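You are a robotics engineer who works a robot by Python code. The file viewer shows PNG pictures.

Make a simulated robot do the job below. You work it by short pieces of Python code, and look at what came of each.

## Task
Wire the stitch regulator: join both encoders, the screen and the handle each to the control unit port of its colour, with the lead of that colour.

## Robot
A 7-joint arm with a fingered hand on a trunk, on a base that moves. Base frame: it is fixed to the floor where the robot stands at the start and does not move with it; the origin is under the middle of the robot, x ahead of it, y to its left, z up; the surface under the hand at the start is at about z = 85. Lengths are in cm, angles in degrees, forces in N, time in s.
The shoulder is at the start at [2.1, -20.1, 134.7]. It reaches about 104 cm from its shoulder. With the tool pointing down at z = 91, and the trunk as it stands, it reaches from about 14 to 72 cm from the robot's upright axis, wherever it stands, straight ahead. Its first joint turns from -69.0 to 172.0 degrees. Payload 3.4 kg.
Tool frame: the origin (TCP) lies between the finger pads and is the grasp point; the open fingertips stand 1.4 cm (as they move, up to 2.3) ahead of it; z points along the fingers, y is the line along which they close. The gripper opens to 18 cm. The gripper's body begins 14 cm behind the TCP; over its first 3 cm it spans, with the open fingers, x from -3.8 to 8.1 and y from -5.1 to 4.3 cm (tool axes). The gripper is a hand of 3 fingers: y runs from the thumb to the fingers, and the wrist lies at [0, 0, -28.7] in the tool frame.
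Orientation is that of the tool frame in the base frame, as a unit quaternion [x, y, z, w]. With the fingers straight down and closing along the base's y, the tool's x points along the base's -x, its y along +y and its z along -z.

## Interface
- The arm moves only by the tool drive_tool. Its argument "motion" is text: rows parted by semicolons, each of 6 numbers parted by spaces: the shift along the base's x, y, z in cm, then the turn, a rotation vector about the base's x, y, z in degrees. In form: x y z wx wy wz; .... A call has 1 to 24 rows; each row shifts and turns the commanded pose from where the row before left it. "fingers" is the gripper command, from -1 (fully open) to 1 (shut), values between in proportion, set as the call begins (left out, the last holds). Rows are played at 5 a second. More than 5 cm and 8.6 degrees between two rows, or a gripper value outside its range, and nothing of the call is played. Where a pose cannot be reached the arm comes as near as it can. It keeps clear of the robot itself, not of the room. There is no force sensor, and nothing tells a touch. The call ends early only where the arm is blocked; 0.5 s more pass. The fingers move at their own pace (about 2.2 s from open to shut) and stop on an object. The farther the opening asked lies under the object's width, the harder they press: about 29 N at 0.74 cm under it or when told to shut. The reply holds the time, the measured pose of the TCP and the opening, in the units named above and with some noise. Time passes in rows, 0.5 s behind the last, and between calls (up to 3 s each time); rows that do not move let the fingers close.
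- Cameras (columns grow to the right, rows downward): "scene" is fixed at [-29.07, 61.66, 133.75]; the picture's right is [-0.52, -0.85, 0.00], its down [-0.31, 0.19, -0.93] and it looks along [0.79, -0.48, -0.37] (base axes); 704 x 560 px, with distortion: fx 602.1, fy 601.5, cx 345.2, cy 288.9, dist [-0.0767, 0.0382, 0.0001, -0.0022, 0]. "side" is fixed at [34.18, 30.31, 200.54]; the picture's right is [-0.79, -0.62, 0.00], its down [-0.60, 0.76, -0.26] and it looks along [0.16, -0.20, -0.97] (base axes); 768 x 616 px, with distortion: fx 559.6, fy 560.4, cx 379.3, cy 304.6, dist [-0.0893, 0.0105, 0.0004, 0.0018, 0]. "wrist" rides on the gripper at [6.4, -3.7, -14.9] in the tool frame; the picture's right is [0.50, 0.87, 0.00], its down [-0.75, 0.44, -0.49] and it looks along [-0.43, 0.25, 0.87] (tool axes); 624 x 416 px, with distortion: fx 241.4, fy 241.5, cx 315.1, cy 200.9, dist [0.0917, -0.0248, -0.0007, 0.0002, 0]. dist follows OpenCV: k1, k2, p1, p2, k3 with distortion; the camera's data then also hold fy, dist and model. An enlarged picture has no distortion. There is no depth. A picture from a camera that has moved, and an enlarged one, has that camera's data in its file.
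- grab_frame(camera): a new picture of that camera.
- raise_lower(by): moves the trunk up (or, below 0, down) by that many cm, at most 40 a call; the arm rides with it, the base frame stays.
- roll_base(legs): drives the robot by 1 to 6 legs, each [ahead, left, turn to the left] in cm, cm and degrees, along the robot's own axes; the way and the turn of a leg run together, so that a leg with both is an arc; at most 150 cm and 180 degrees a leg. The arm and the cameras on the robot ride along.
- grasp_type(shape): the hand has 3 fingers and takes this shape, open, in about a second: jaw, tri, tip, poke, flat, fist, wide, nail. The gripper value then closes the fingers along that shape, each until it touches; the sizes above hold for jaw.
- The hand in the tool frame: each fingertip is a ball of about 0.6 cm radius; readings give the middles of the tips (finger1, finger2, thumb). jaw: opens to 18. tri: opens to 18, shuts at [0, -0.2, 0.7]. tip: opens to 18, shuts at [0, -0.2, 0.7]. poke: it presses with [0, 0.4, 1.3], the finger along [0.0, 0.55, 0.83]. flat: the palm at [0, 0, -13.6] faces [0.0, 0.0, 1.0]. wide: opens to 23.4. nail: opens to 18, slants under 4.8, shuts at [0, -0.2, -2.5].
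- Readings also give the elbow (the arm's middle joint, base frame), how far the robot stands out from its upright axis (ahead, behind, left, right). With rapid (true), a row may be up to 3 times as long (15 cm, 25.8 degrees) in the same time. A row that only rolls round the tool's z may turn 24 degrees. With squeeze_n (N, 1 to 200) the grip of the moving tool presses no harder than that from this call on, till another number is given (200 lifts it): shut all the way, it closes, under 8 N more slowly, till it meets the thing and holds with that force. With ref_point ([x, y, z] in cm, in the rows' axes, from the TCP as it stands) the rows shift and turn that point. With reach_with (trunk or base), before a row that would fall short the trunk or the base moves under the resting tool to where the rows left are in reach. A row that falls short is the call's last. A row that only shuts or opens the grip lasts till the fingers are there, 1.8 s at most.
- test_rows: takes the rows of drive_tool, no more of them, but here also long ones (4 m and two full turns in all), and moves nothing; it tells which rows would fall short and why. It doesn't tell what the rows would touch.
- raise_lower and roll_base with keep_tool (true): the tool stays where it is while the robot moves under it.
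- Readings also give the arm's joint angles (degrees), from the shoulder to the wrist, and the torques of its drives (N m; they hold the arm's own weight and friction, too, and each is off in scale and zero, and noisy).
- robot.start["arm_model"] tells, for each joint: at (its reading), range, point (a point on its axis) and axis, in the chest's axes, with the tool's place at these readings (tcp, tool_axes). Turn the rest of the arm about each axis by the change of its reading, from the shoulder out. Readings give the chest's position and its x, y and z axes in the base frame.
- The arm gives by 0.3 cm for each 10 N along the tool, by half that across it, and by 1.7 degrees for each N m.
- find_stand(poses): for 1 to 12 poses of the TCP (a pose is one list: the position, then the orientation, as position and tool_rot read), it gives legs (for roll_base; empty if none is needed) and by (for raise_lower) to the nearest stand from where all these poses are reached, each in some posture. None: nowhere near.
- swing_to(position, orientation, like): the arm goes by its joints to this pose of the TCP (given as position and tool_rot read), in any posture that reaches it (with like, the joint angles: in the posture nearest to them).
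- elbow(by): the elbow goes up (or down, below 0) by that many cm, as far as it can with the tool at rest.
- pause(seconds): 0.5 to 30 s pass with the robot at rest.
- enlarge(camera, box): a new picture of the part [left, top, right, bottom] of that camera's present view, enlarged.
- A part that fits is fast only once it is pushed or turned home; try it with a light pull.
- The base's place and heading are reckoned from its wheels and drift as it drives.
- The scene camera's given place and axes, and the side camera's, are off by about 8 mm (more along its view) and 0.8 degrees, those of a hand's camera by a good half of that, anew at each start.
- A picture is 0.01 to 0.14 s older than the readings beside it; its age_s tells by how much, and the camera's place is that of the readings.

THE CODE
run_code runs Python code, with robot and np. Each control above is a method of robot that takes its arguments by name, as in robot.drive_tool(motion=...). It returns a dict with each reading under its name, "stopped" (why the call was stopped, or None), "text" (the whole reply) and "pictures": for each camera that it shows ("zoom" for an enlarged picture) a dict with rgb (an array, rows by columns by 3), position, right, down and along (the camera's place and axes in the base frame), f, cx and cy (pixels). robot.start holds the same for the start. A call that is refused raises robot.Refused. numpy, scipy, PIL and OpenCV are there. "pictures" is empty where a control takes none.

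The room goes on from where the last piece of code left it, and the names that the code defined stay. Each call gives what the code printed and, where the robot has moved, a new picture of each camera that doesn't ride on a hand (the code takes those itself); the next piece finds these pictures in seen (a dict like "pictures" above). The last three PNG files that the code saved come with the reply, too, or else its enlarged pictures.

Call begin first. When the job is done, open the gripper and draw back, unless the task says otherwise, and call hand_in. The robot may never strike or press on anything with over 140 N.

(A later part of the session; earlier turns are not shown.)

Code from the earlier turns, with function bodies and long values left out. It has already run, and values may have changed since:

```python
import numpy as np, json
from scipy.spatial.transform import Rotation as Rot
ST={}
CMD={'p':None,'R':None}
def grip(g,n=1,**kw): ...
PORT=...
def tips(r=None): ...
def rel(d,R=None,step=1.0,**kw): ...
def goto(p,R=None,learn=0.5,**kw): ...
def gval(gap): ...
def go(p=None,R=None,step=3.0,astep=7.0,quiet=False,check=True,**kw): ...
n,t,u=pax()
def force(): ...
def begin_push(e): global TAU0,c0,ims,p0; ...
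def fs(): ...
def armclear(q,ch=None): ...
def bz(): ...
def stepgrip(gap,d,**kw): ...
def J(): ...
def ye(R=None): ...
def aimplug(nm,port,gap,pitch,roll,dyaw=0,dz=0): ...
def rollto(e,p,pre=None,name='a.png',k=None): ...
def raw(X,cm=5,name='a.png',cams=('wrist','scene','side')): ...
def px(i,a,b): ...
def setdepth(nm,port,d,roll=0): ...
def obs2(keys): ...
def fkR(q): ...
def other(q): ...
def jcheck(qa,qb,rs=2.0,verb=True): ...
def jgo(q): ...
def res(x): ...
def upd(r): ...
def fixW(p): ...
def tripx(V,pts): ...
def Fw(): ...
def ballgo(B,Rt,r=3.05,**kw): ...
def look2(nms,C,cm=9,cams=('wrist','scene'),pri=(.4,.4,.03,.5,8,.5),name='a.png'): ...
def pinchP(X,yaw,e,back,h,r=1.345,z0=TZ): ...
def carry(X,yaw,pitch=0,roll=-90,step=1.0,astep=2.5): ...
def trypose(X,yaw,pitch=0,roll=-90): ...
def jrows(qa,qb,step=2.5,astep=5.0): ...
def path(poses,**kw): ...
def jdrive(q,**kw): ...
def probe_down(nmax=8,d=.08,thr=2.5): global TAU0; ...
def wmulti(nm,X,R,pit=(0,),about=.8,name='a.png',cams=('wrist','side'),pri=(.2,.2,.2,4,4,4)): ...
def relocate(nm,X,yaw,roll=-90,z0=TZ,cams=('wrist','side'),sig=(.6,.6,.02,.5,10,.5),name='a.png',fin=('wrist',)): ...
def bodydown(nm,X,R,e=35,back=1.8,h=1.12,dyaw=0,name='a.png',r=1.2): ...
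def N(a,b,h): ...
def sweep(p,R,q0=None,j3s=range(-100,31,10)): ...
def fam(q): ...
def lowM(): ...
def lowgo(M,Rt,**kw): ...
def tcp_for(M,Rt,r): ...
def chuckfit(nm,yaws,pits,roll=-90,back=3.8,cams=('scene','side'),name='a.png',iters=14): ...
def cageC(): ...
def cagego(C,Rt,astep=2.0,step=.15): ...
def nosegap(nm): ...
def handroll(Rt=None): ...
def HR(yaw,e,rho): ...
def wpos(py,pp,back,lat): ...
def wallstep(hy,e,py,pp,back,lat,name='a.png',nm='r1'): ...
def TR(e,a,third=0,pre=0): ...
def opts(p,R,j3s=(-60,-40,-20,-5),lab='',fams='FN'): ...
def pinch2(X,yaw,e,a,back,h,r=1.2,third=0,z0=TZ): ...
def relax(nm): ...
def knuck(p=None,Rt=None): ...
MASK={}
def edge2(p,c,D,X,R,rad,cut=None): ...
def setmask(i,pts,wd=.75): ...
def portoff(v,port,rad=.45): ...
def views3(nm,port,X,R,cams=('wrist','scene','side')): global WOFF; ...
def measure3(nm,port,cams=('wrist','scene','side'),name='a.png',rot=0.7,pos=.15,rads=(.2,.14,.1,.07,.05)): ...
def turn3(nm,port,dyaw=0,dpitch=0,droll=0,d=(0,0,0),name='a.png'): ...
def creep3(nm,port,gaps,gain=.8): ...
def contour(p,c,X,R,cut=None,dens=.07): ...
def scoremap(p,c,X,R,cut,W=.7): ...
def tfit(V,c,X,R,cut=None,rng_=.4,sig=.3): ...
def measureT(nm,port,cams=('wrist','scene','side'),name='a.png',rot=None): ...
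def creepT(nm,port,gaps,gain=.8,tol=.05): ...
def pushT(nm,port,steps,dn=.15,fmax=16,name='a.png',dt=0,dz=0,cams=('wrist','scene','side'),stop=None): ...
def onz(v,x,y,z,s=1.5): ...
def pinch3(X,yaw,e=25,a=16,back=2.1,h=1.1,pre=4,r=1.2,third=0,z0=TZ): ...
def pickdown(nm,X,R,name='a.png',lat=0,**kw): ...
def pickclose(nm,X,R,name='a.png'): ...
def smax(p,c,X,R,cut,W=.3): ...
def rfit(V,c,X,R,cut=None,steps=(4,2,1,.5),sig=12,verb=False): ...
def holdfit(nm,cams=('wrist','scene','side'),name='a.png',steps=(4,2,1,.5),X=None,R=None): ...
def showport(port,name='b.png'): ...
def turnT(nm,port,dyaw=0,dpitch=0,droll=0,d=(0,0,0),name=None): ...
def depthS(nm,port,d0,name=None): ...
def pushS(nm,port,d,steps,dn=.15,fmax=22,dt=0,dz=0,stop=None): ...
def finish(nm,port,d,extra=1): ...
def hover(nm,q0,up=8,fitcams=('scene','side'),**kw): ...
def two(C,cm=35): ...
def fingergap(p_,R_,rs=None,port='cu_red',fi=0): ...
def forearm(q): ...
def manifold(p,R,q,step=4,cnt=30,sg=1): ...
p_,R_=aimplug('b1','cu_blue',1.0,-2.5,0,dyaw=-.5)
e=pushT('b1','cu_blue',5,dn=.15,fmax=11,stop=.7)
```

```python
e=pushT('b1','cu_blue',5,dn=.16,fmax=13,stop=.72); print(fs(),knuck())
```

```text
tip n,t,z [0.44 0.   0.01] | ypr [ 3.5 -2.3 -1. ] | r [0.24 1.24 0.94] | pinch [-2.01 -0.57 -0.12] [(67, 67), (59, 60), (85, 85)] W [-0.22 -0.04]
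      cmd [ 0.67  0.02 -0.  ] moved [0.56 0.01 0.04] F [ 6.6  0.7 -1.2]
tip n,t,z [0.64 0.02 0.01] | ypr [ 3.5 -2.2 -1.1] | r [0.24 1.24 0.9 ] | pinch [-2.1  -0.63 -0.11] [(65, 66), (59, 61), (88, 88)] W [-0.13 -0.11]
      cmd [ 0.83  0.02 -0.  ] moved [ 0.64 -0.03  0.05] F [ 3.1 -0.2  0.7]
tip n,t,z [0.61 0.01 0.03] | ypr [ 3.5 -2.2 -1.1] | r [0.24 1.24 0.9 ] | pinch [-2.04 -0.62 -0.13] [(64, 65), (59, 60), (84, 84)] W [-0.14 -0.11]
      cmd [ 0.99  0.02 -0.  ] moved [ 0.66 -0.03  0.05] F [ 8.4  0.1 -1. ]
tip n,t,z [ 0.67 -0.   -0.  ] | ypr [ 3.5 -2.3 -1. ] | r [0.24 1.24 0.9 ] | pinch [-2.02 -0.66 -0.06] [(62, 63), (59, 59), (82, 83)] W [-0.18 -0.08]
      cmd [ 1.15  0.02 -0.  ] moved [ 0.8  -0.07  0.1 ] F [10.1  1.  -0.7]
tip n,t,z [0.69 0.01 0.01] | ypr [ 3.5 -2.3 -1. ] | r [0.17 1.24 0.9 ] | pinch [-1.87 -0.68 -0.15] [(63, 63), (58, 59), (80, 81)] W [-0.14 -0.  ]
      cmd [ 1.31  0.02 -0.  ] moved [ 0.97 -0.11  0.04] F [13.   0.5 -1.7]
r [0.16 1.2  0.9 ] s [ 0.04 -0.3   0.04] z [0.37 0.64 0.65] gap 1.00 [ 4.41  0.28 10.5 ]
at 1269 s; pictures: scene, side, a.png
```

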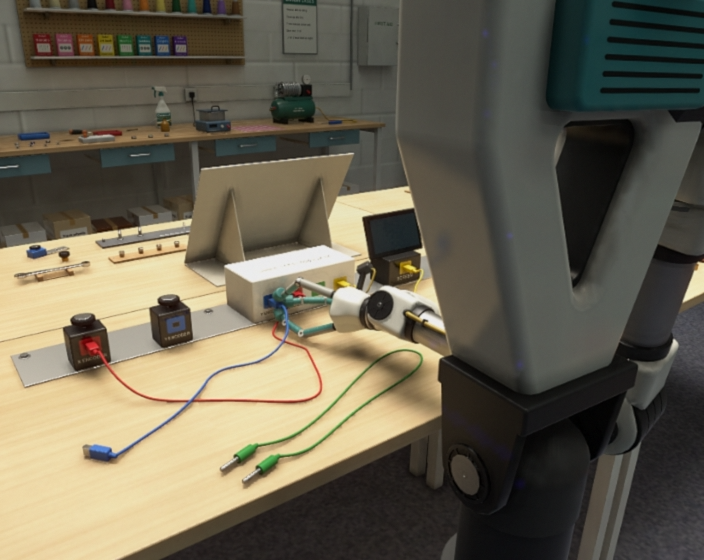

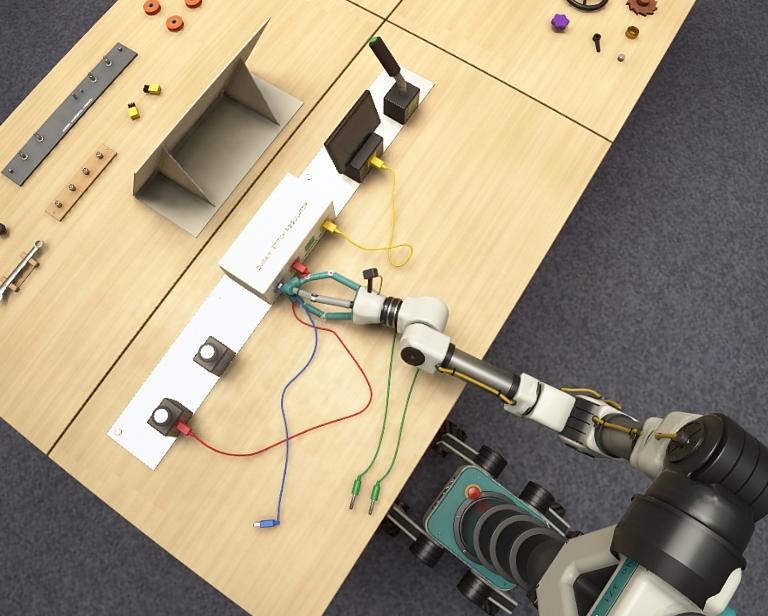

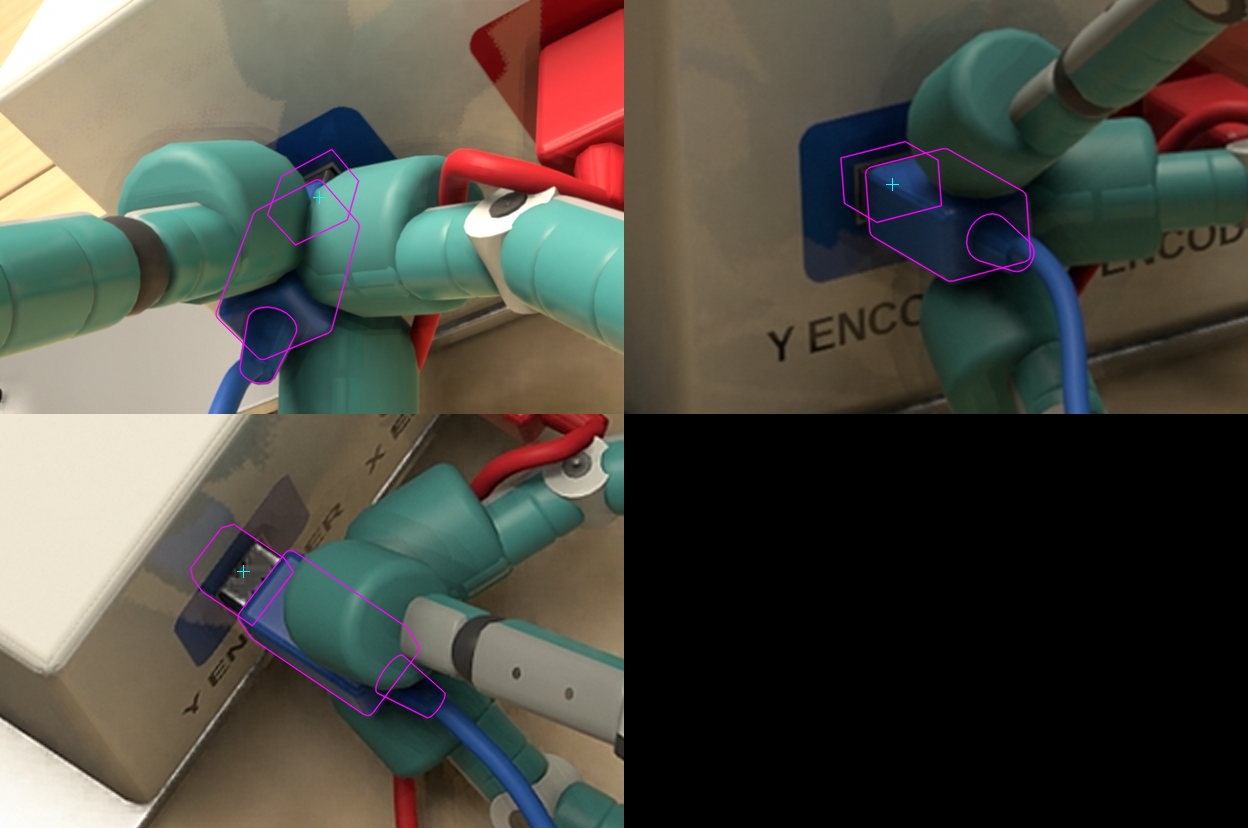

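```python
d,dt_=depthS('b1','cu_blue',.75); print(d,dt_,force(),fs())
d=pushS('b1','cu_blue',d,1,dn=.16,dt=.04,fmax=20)
raw(PORT['cu_blue']-n*2-t*1.5,9,name='b.png')
```

```text
0.73 0.07 [13.   0.5 -1.7] r [0.16 1.2  0.9 ] s [ 0.04 -0.3   0.04] z [0.37 0.64 0.65] gap 1.00
depth 0.83 0.02 cmd [ 1.47  0.06 -0.  ] moved [ 1.06 -0.19  0.16] F [13.6  1.6 -1.3] r [0.04 1.2  0.9 ] s [ 0.06 -0.3   0.04] z [0.34 0.64 0.65] gap 1.01
at 1270 s; pictures: scene, side, a.png, b.png
```

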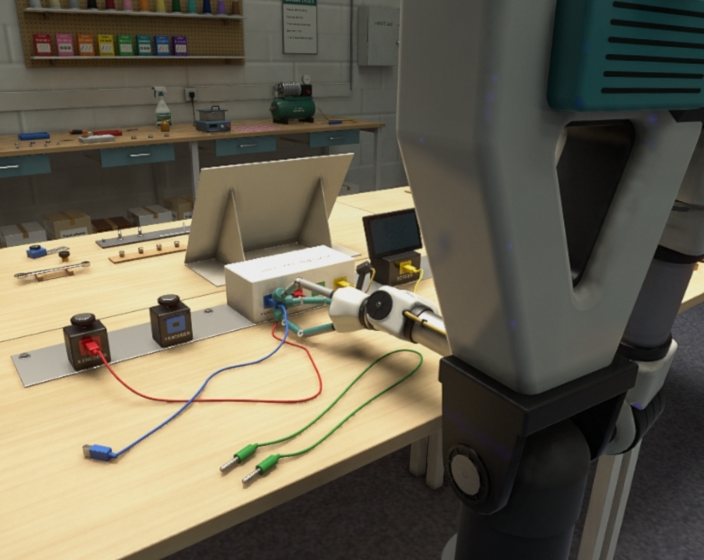

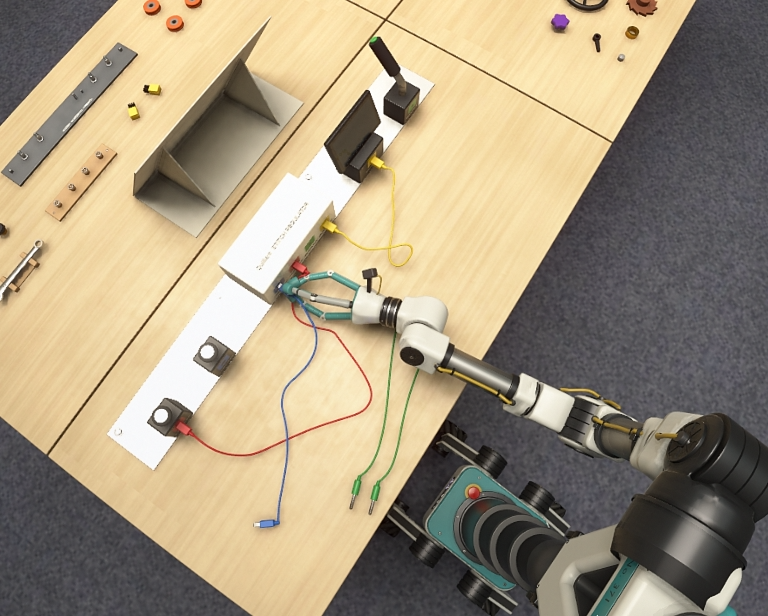

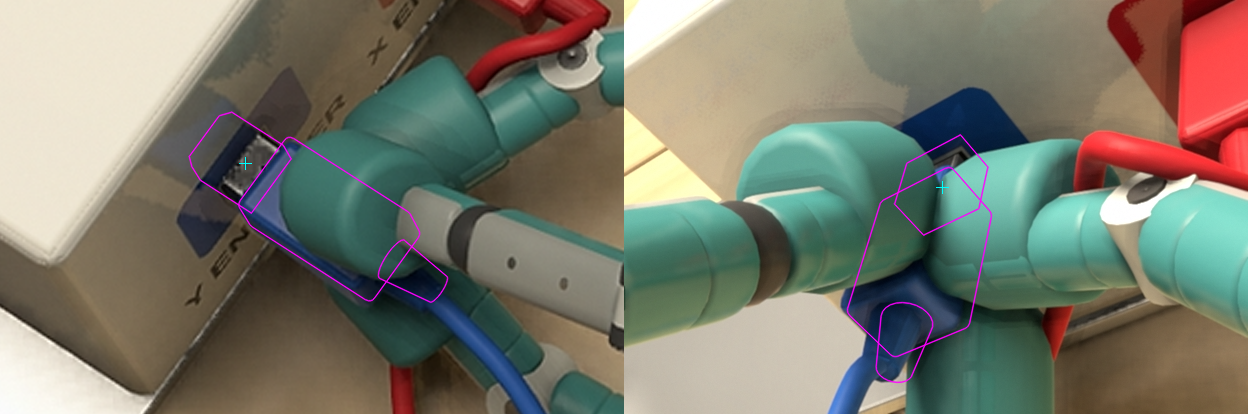

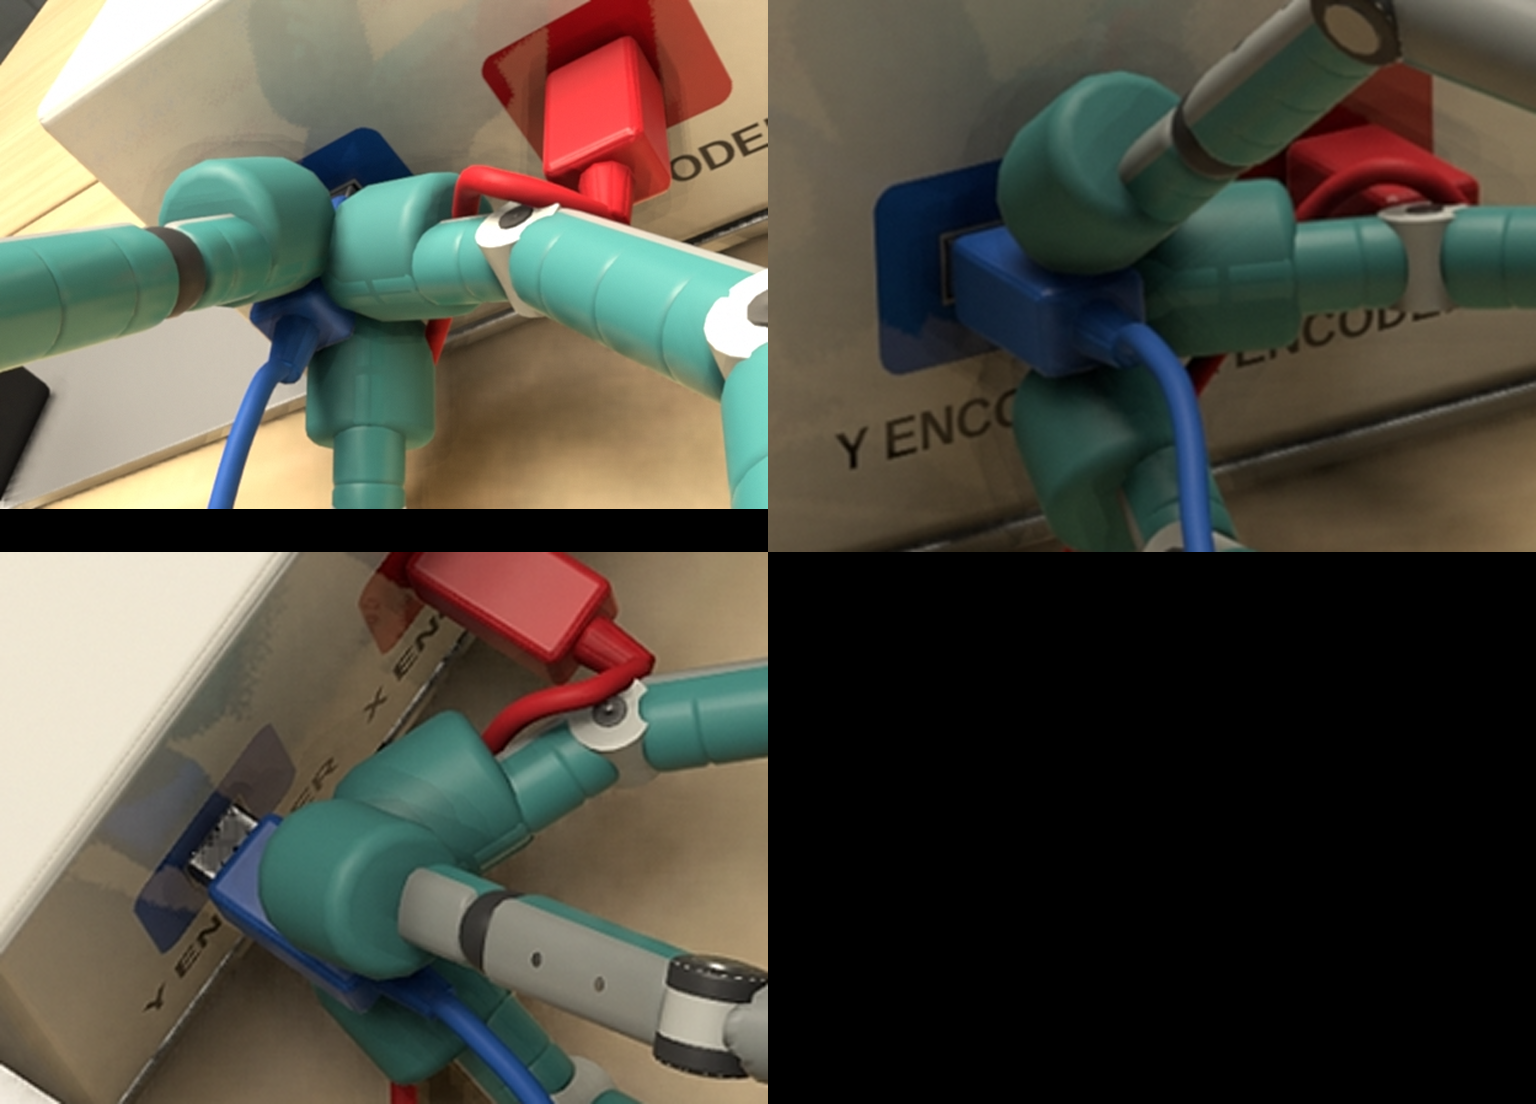

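```python
rel(-n*.28+t*.06,step=.1); print(force(),fs())
def pivot(ang,C,ax=u,d=(0,0,0),astep=1.0):
    Q=Rot.from_rotvec(np.array(ax)*ang,degrees=True); off=CMD['p']-ST['p']; go(C+Q.apply(ST['p']-C)+off+np.array(d),Q*CMD['R'],step=.1,astep=astep,quiet=True)
for i in range(2):
    C=tips()[1:].mean(0); pivot(-4,C,d=t*.06); d,dt_=depthS('b1','cu_blue',d); print(d,dt_,force(),fs(),ye(),J().round(),'c %.1f'%armclear(J()),knuck(),bz())
raw(PORT['cu_blue']-n*2-t*1.5,9,name='b.png')
```

```text
[3.9 1.8 1.7] r [0.04 1.2  0.9 ] s [ 0.06 -0.45  0.04] z [0.34 0.68 0.65] gap 0.99
0.83 0.1 [3.1 4.9 0.4] r [0.15 1.2  0.9 ] s [ 0.06 -0.45  0.04] z [0.43 0.68 0.65] gap 0.99 [17.7  8.8] [  3.   1.  -8.  95.  31. -18. 127.] c 3.8 [ 4.37  0.26 10.48] balls n,t,z [[-2.48, 9.44, -4.66], [-2.52, 9.94, -5.84], [-2.23, 9.96, -3.78]]
0.83 0.1 [2.7 6.5 1. ] r [0.15 1.2  0.9 ] s [ 0.06 -0.45  0.04] z [0.43 0.68 0.65] gap 0.99 [13.8  9.1] [  2.  -5.  -5.  95.  25. -19. 127.] c 4.0 [ 4.57  0.45 10.66] balls n,t,z [[-2.47, 9.45, -4.51], [-2.48, 9.96, -5.69], [-2.18, 9.96, -3.64]]
at 1273 s; pictures: scene, side, b.png
```

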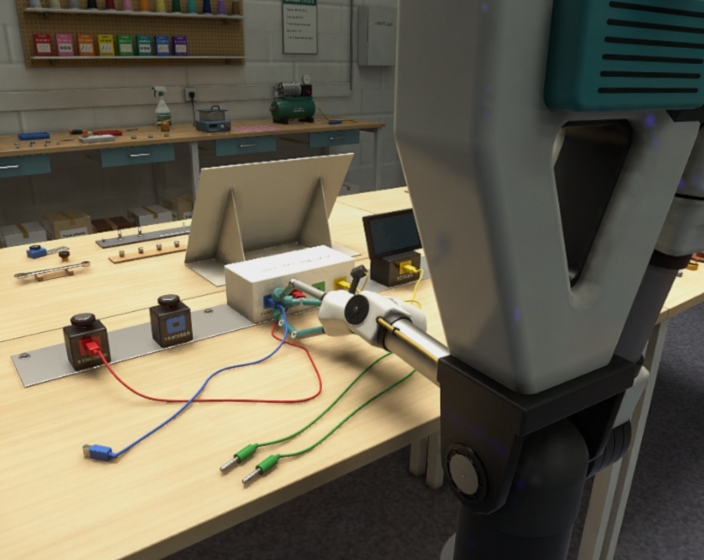

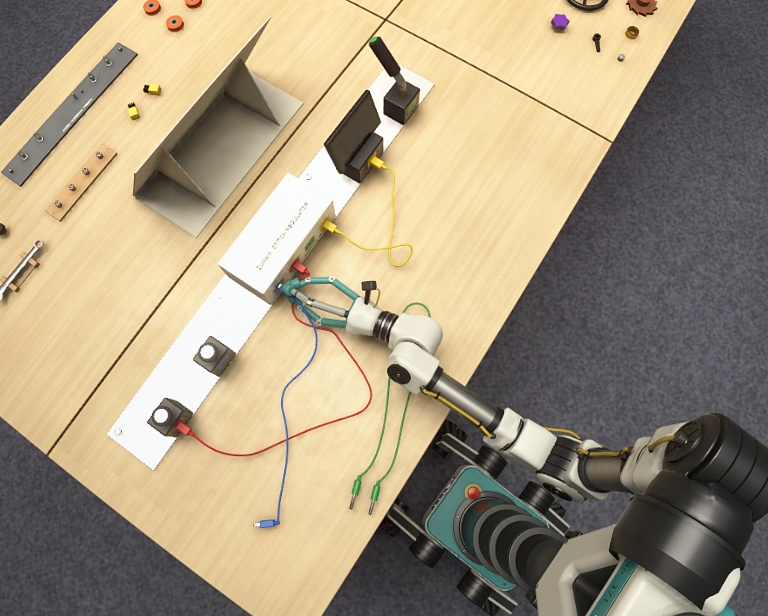

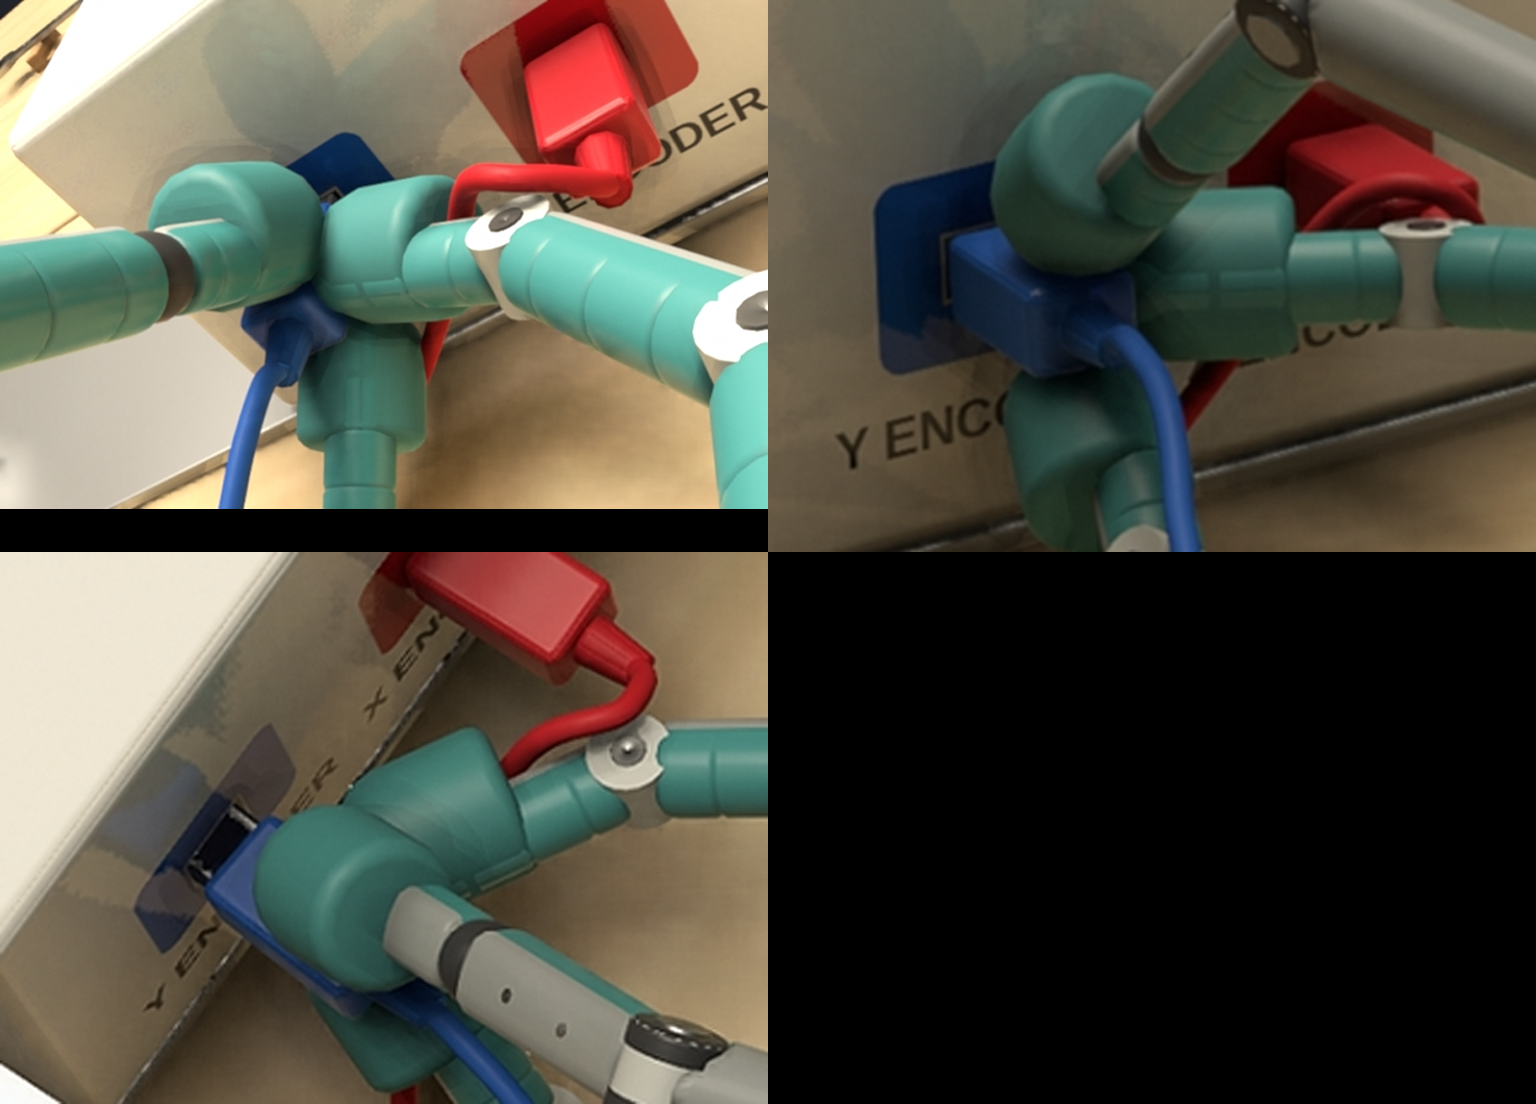

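```python
C=tips()[1:].mean(0); pivot(-2.5,C,d=-t*.18-u*.08); print(force(),fs(),ye(),J().round(),'c %.1f'%armclear(J()),knuck())
d=pushS('b1','cu_blue',d,4,dn=.15,fmax=20)
```

```text
[ 4.9  6.  -0.8] r [0.15 1.2  0.9 ] s [ 0.06 -0.45  0.04] z [0.43 0.68 0.65] gap 0.99 [11.6  9.1] [  2.  -9.  -3.  94.  22. -18. 126.] c 3.8 [ 4.52  0.44 10.64]
depth 0.85 0.1 cmd [ 1.25  0.16 -0.08] moved [1.04 0.09 0.14] F [ 9.   5.4 -1.5] r [0.15 1.2  0.9 ] s [ 0.06 -0.45  0.04] z [0.43 0.68 0.65] gap 0.99
depth 0.83 0.1 cmd [ 1.4   0.16 -0.08] moved [0.99 0.08 0.1 ] F [ 9.8  6.4 -1.6] r [0.15 1.2  0.9 ] s [ 0.06 -0.45  0.04] z [0.43 0.68 0.65] gap 0.99
depth 0.85 0.1 cmd [ 1.55  0.16 -0.08] moved [1.13 0.01 0.05] F [ 9.4  6.6 -0.5] r [0.15 1.2  0.9 ] s [ 0.06 -0.45  0.04] z [0.43 0.68 0.65] gap 1.00
depth 0.91 0.07 cmd [ 1.7   0.16 -0.08] moved [ 1.21  0.06 -0.01] F [10.1  6.6 -0.3] r [0.01 1.2  0.9 ] s [ 0.11 -0.45  0.04] z [0.3  0.68 0.65] gap 1.02
at 1276 s; pictures: scene, side, a.png
```

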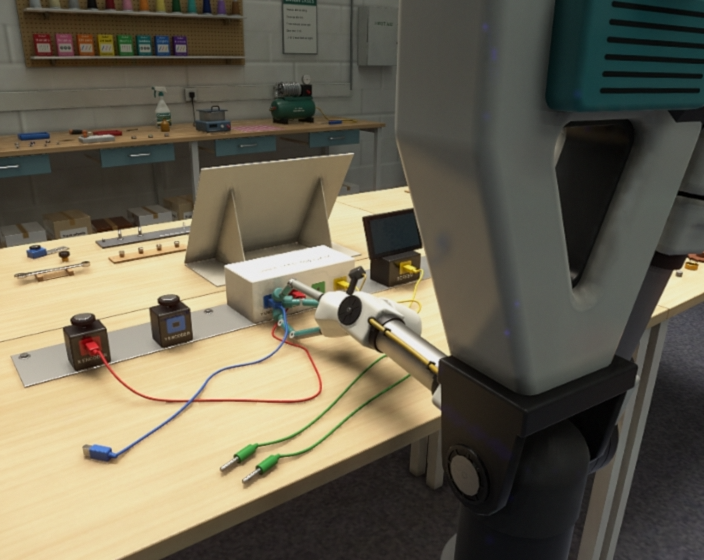

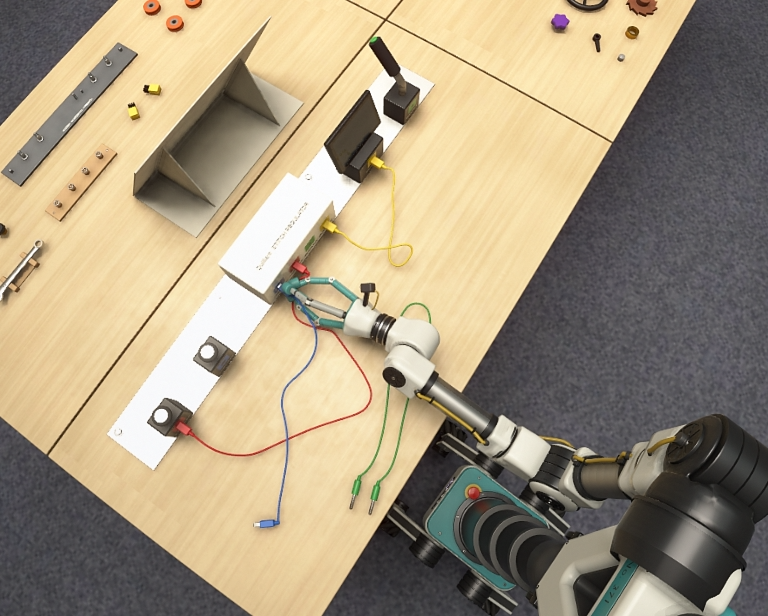

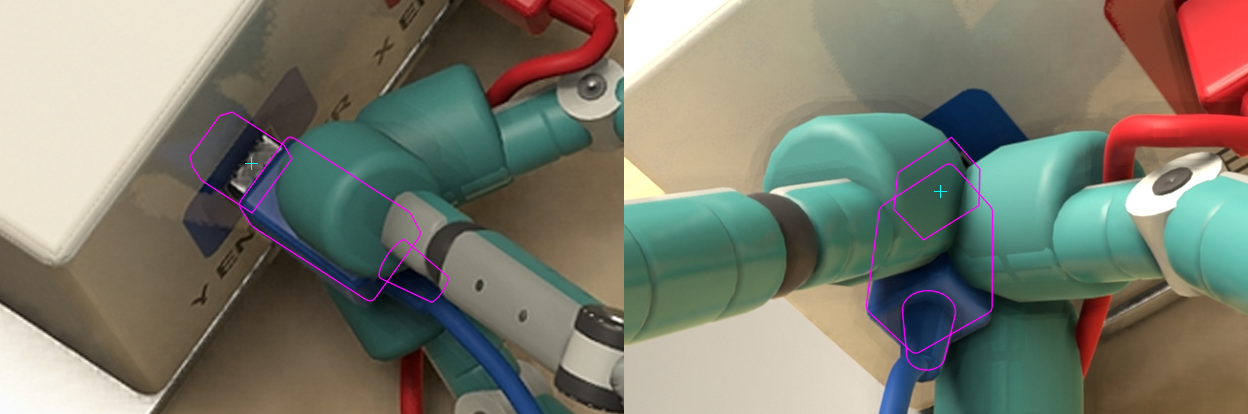

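```python
d=pushS('b1','cu_blue',d,3,dn=.15,dt=-.03,fmax=20); print(bz())
```

```text
at [68.767 15.525 89.802] err [-0.642 -0.091 -0.022] [-0.238  0.263  0.195] gap 1.03
depth 0.93 0.07 cmd [ 1.85  0.13 -0.08] moved [ 1.26  0.06 -0.  ] F [15.4  7.8 -1.9] r [0.01 1.2  0.9 ] s [ 0.11 -0.45  0.04] z [0.3  0.68 0.65] gap 1.03
depth 1.29 -0.0 cmd [ 2.    0.1  -0.08] moved [ 1.59 -0.12 -0.  ] F [10.9  7.1 -1.1] r [0.01 1.2  0.9 ] s [ 0.11 -0.45  0.04] z [0.3  0.68 0.65] gap 1.03
balls n,t,z [[-2.06, 9.33, -4.71], [-1.9, 9.71, -5.87], [-1.6, 9.69, -3.82]]
at 1278 s; pictures: scene, side, a.png
```

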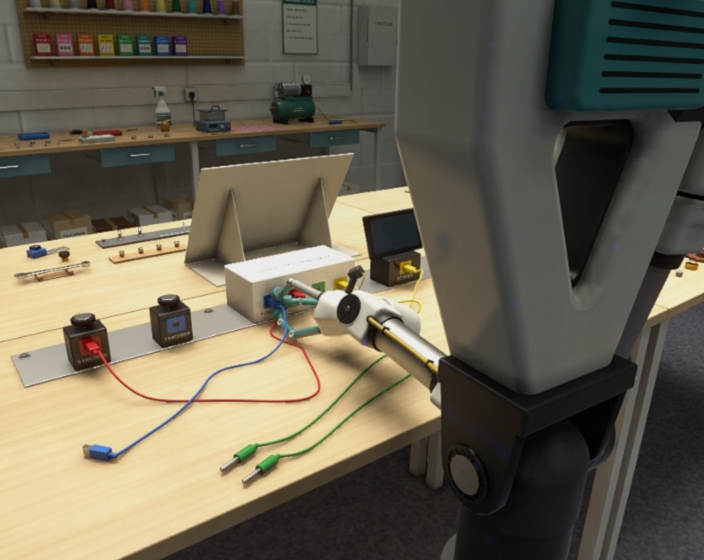

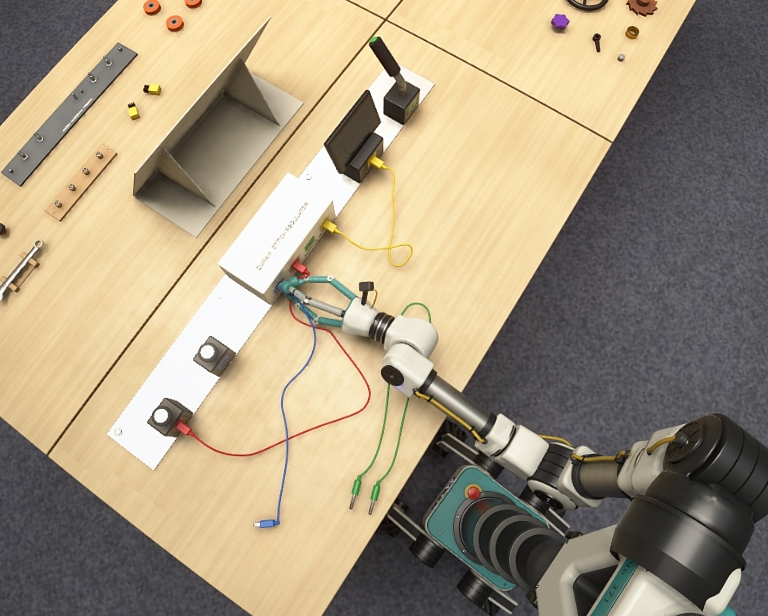

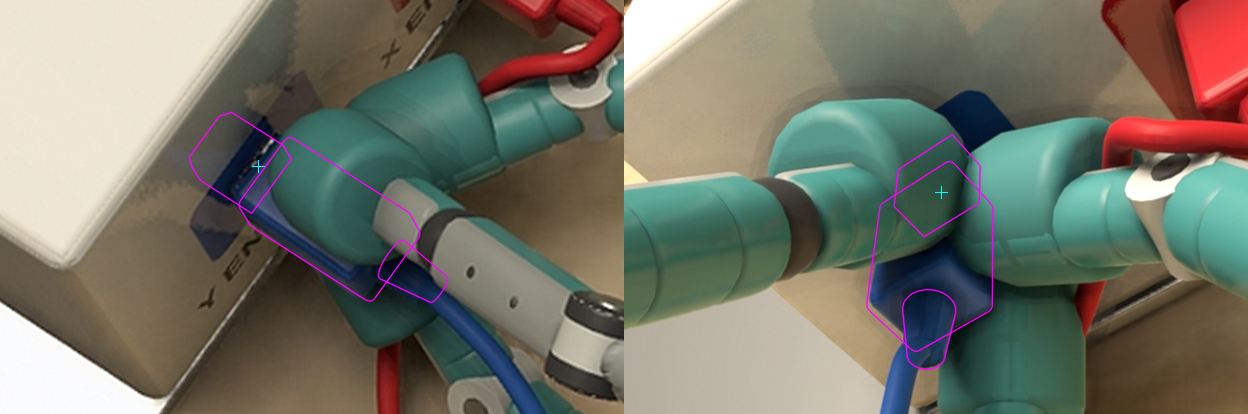

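```python
d=finish('b1','cu_blue',d); print(bz())
```

```text
depth 1.15 [12.6  8.1 -0.5] lag 0.52
unloaded 1.29 [-1.5  7.8  0.5] r [0.08 1.2  0.9 ] s [ 0.07 -0.45  0.04] z [0.38 0.68 0.65] gap 1.02
pulled 1.27 [-8.   8.9  0.8] lag -0.10
balls n,t,z [[-2.08, 9.31, -4.69], [-2.04, 9.86, -5.87], [-1.74, 9.84, -3.82]]
at 1281 s; pictures: scene, side, b.png
```

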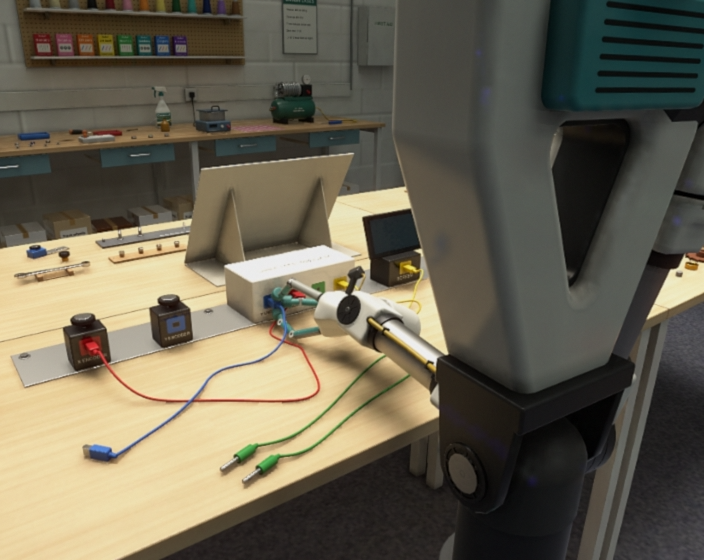

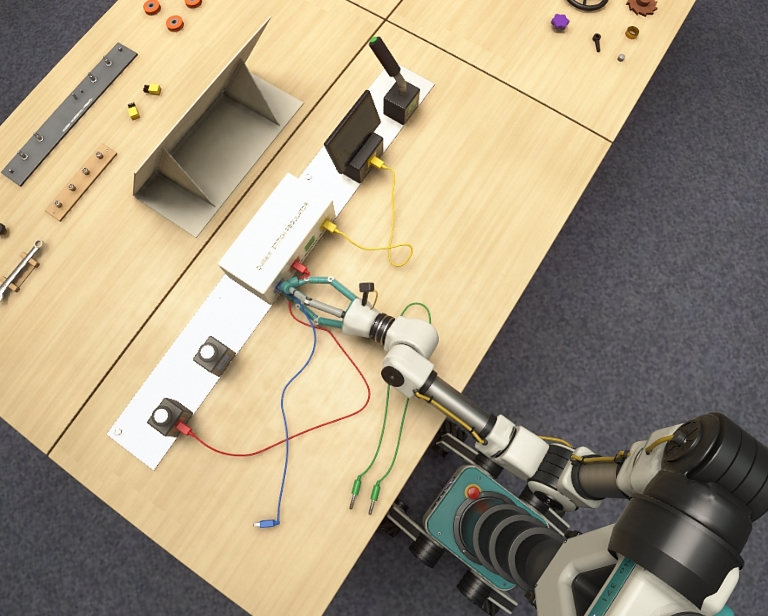

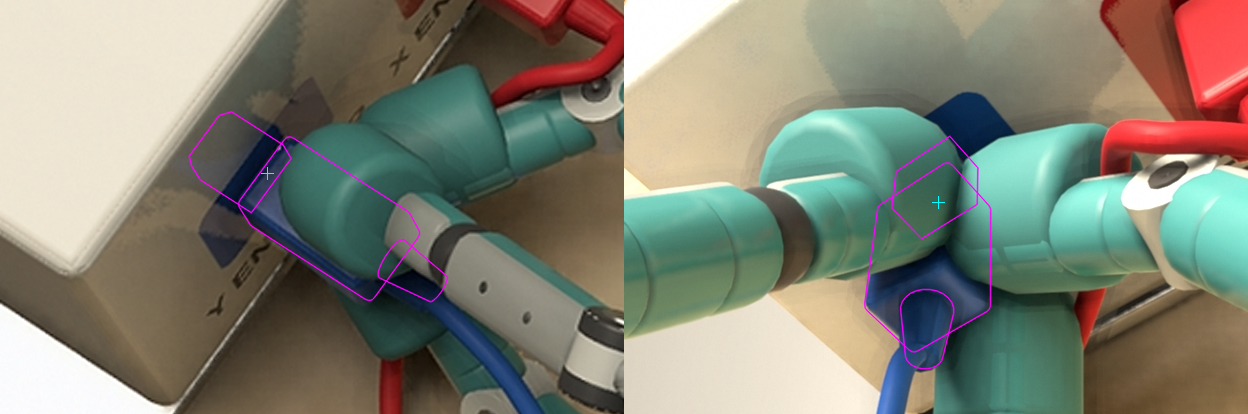

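```python
stepgrip(1.9,u*.12-n*.2,squeeze_n=10); grip(gval(1.9),3); print(knuck())
raw(PORT['cu_blue']-n*2-t*1.5,9,name='b.png')
```

```text
r [1.66 1.85 1.56] s [0.02 0.02 0.02] z [0.74 0.82 0.65] gap 1.97 [-0.4  4.1  1.4]
    balls n,t,z [[-1.81, 8.07, -4.75], [-2.24, 10.82, -5.99], [-1.89, 10.32, -3.08]]
gap 1.95 tips [[1.43, 0.85, 0.74], [-1.46, 0.79, 0.73], [0.02, -1.56, 0.65]] pos [np.float64(68.73730188292566), np.float64(15.644973731497915), np.float64(89.92218419034485)]
[ 4.48  0.21 10.95]
at 1283 s; pictures: scene, side, b.png
```

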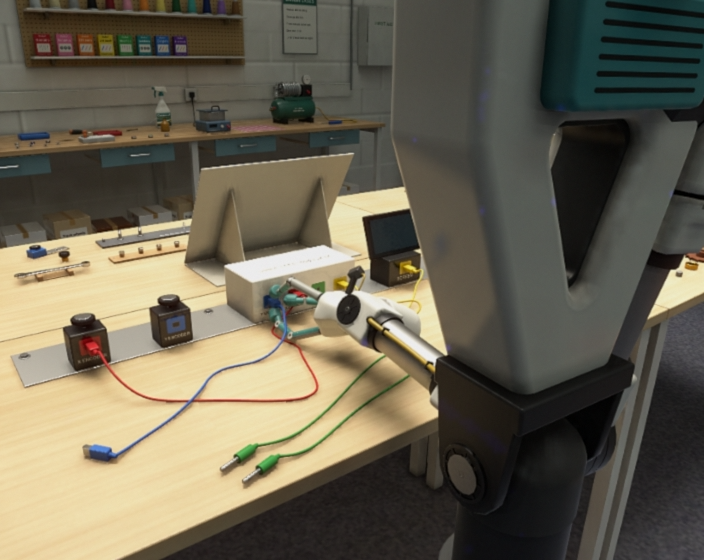

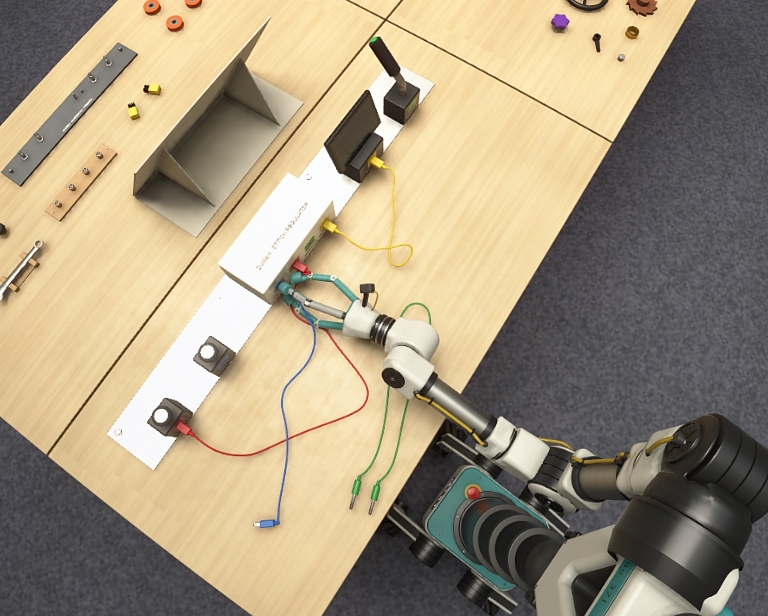

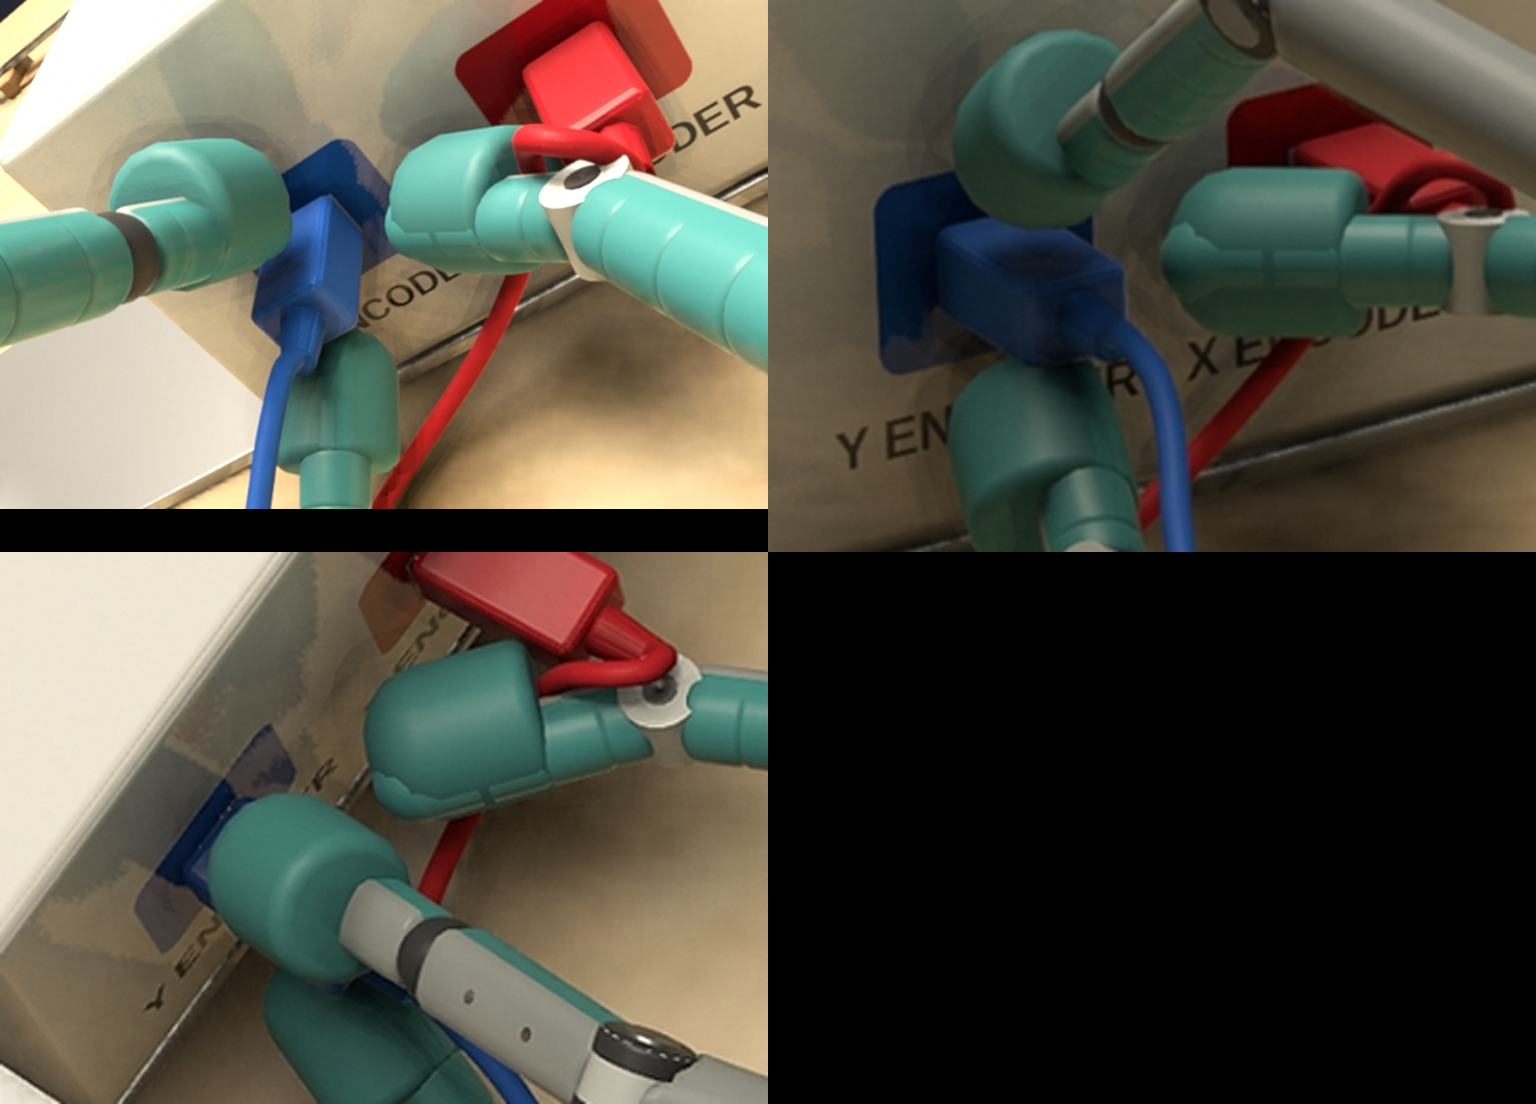

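```python
TAU0=np.array(ST['r']['joint torques']); rel(-n*1.0+t*.4,step=.25); print(force(),knuck()); rel(-n*1.3+t*.15,step=.3); print(force(),knuck(),J().round(),'c %.1f'%armclear(J()))
raw(PORT['cu_blue']-n*3-t*1.5,10,name='b.png')
```

```text
[-2.6  3.2 -1.1] [ 4.5   0.39 10.99]
[-5.4  2.5 -1.5] [ 4.35  0.16 10.84] [ -1. -10.  -3.  98.  22. -19. 126.] c 3.8
at 1287 s; pictures: scene, side, b.png
```

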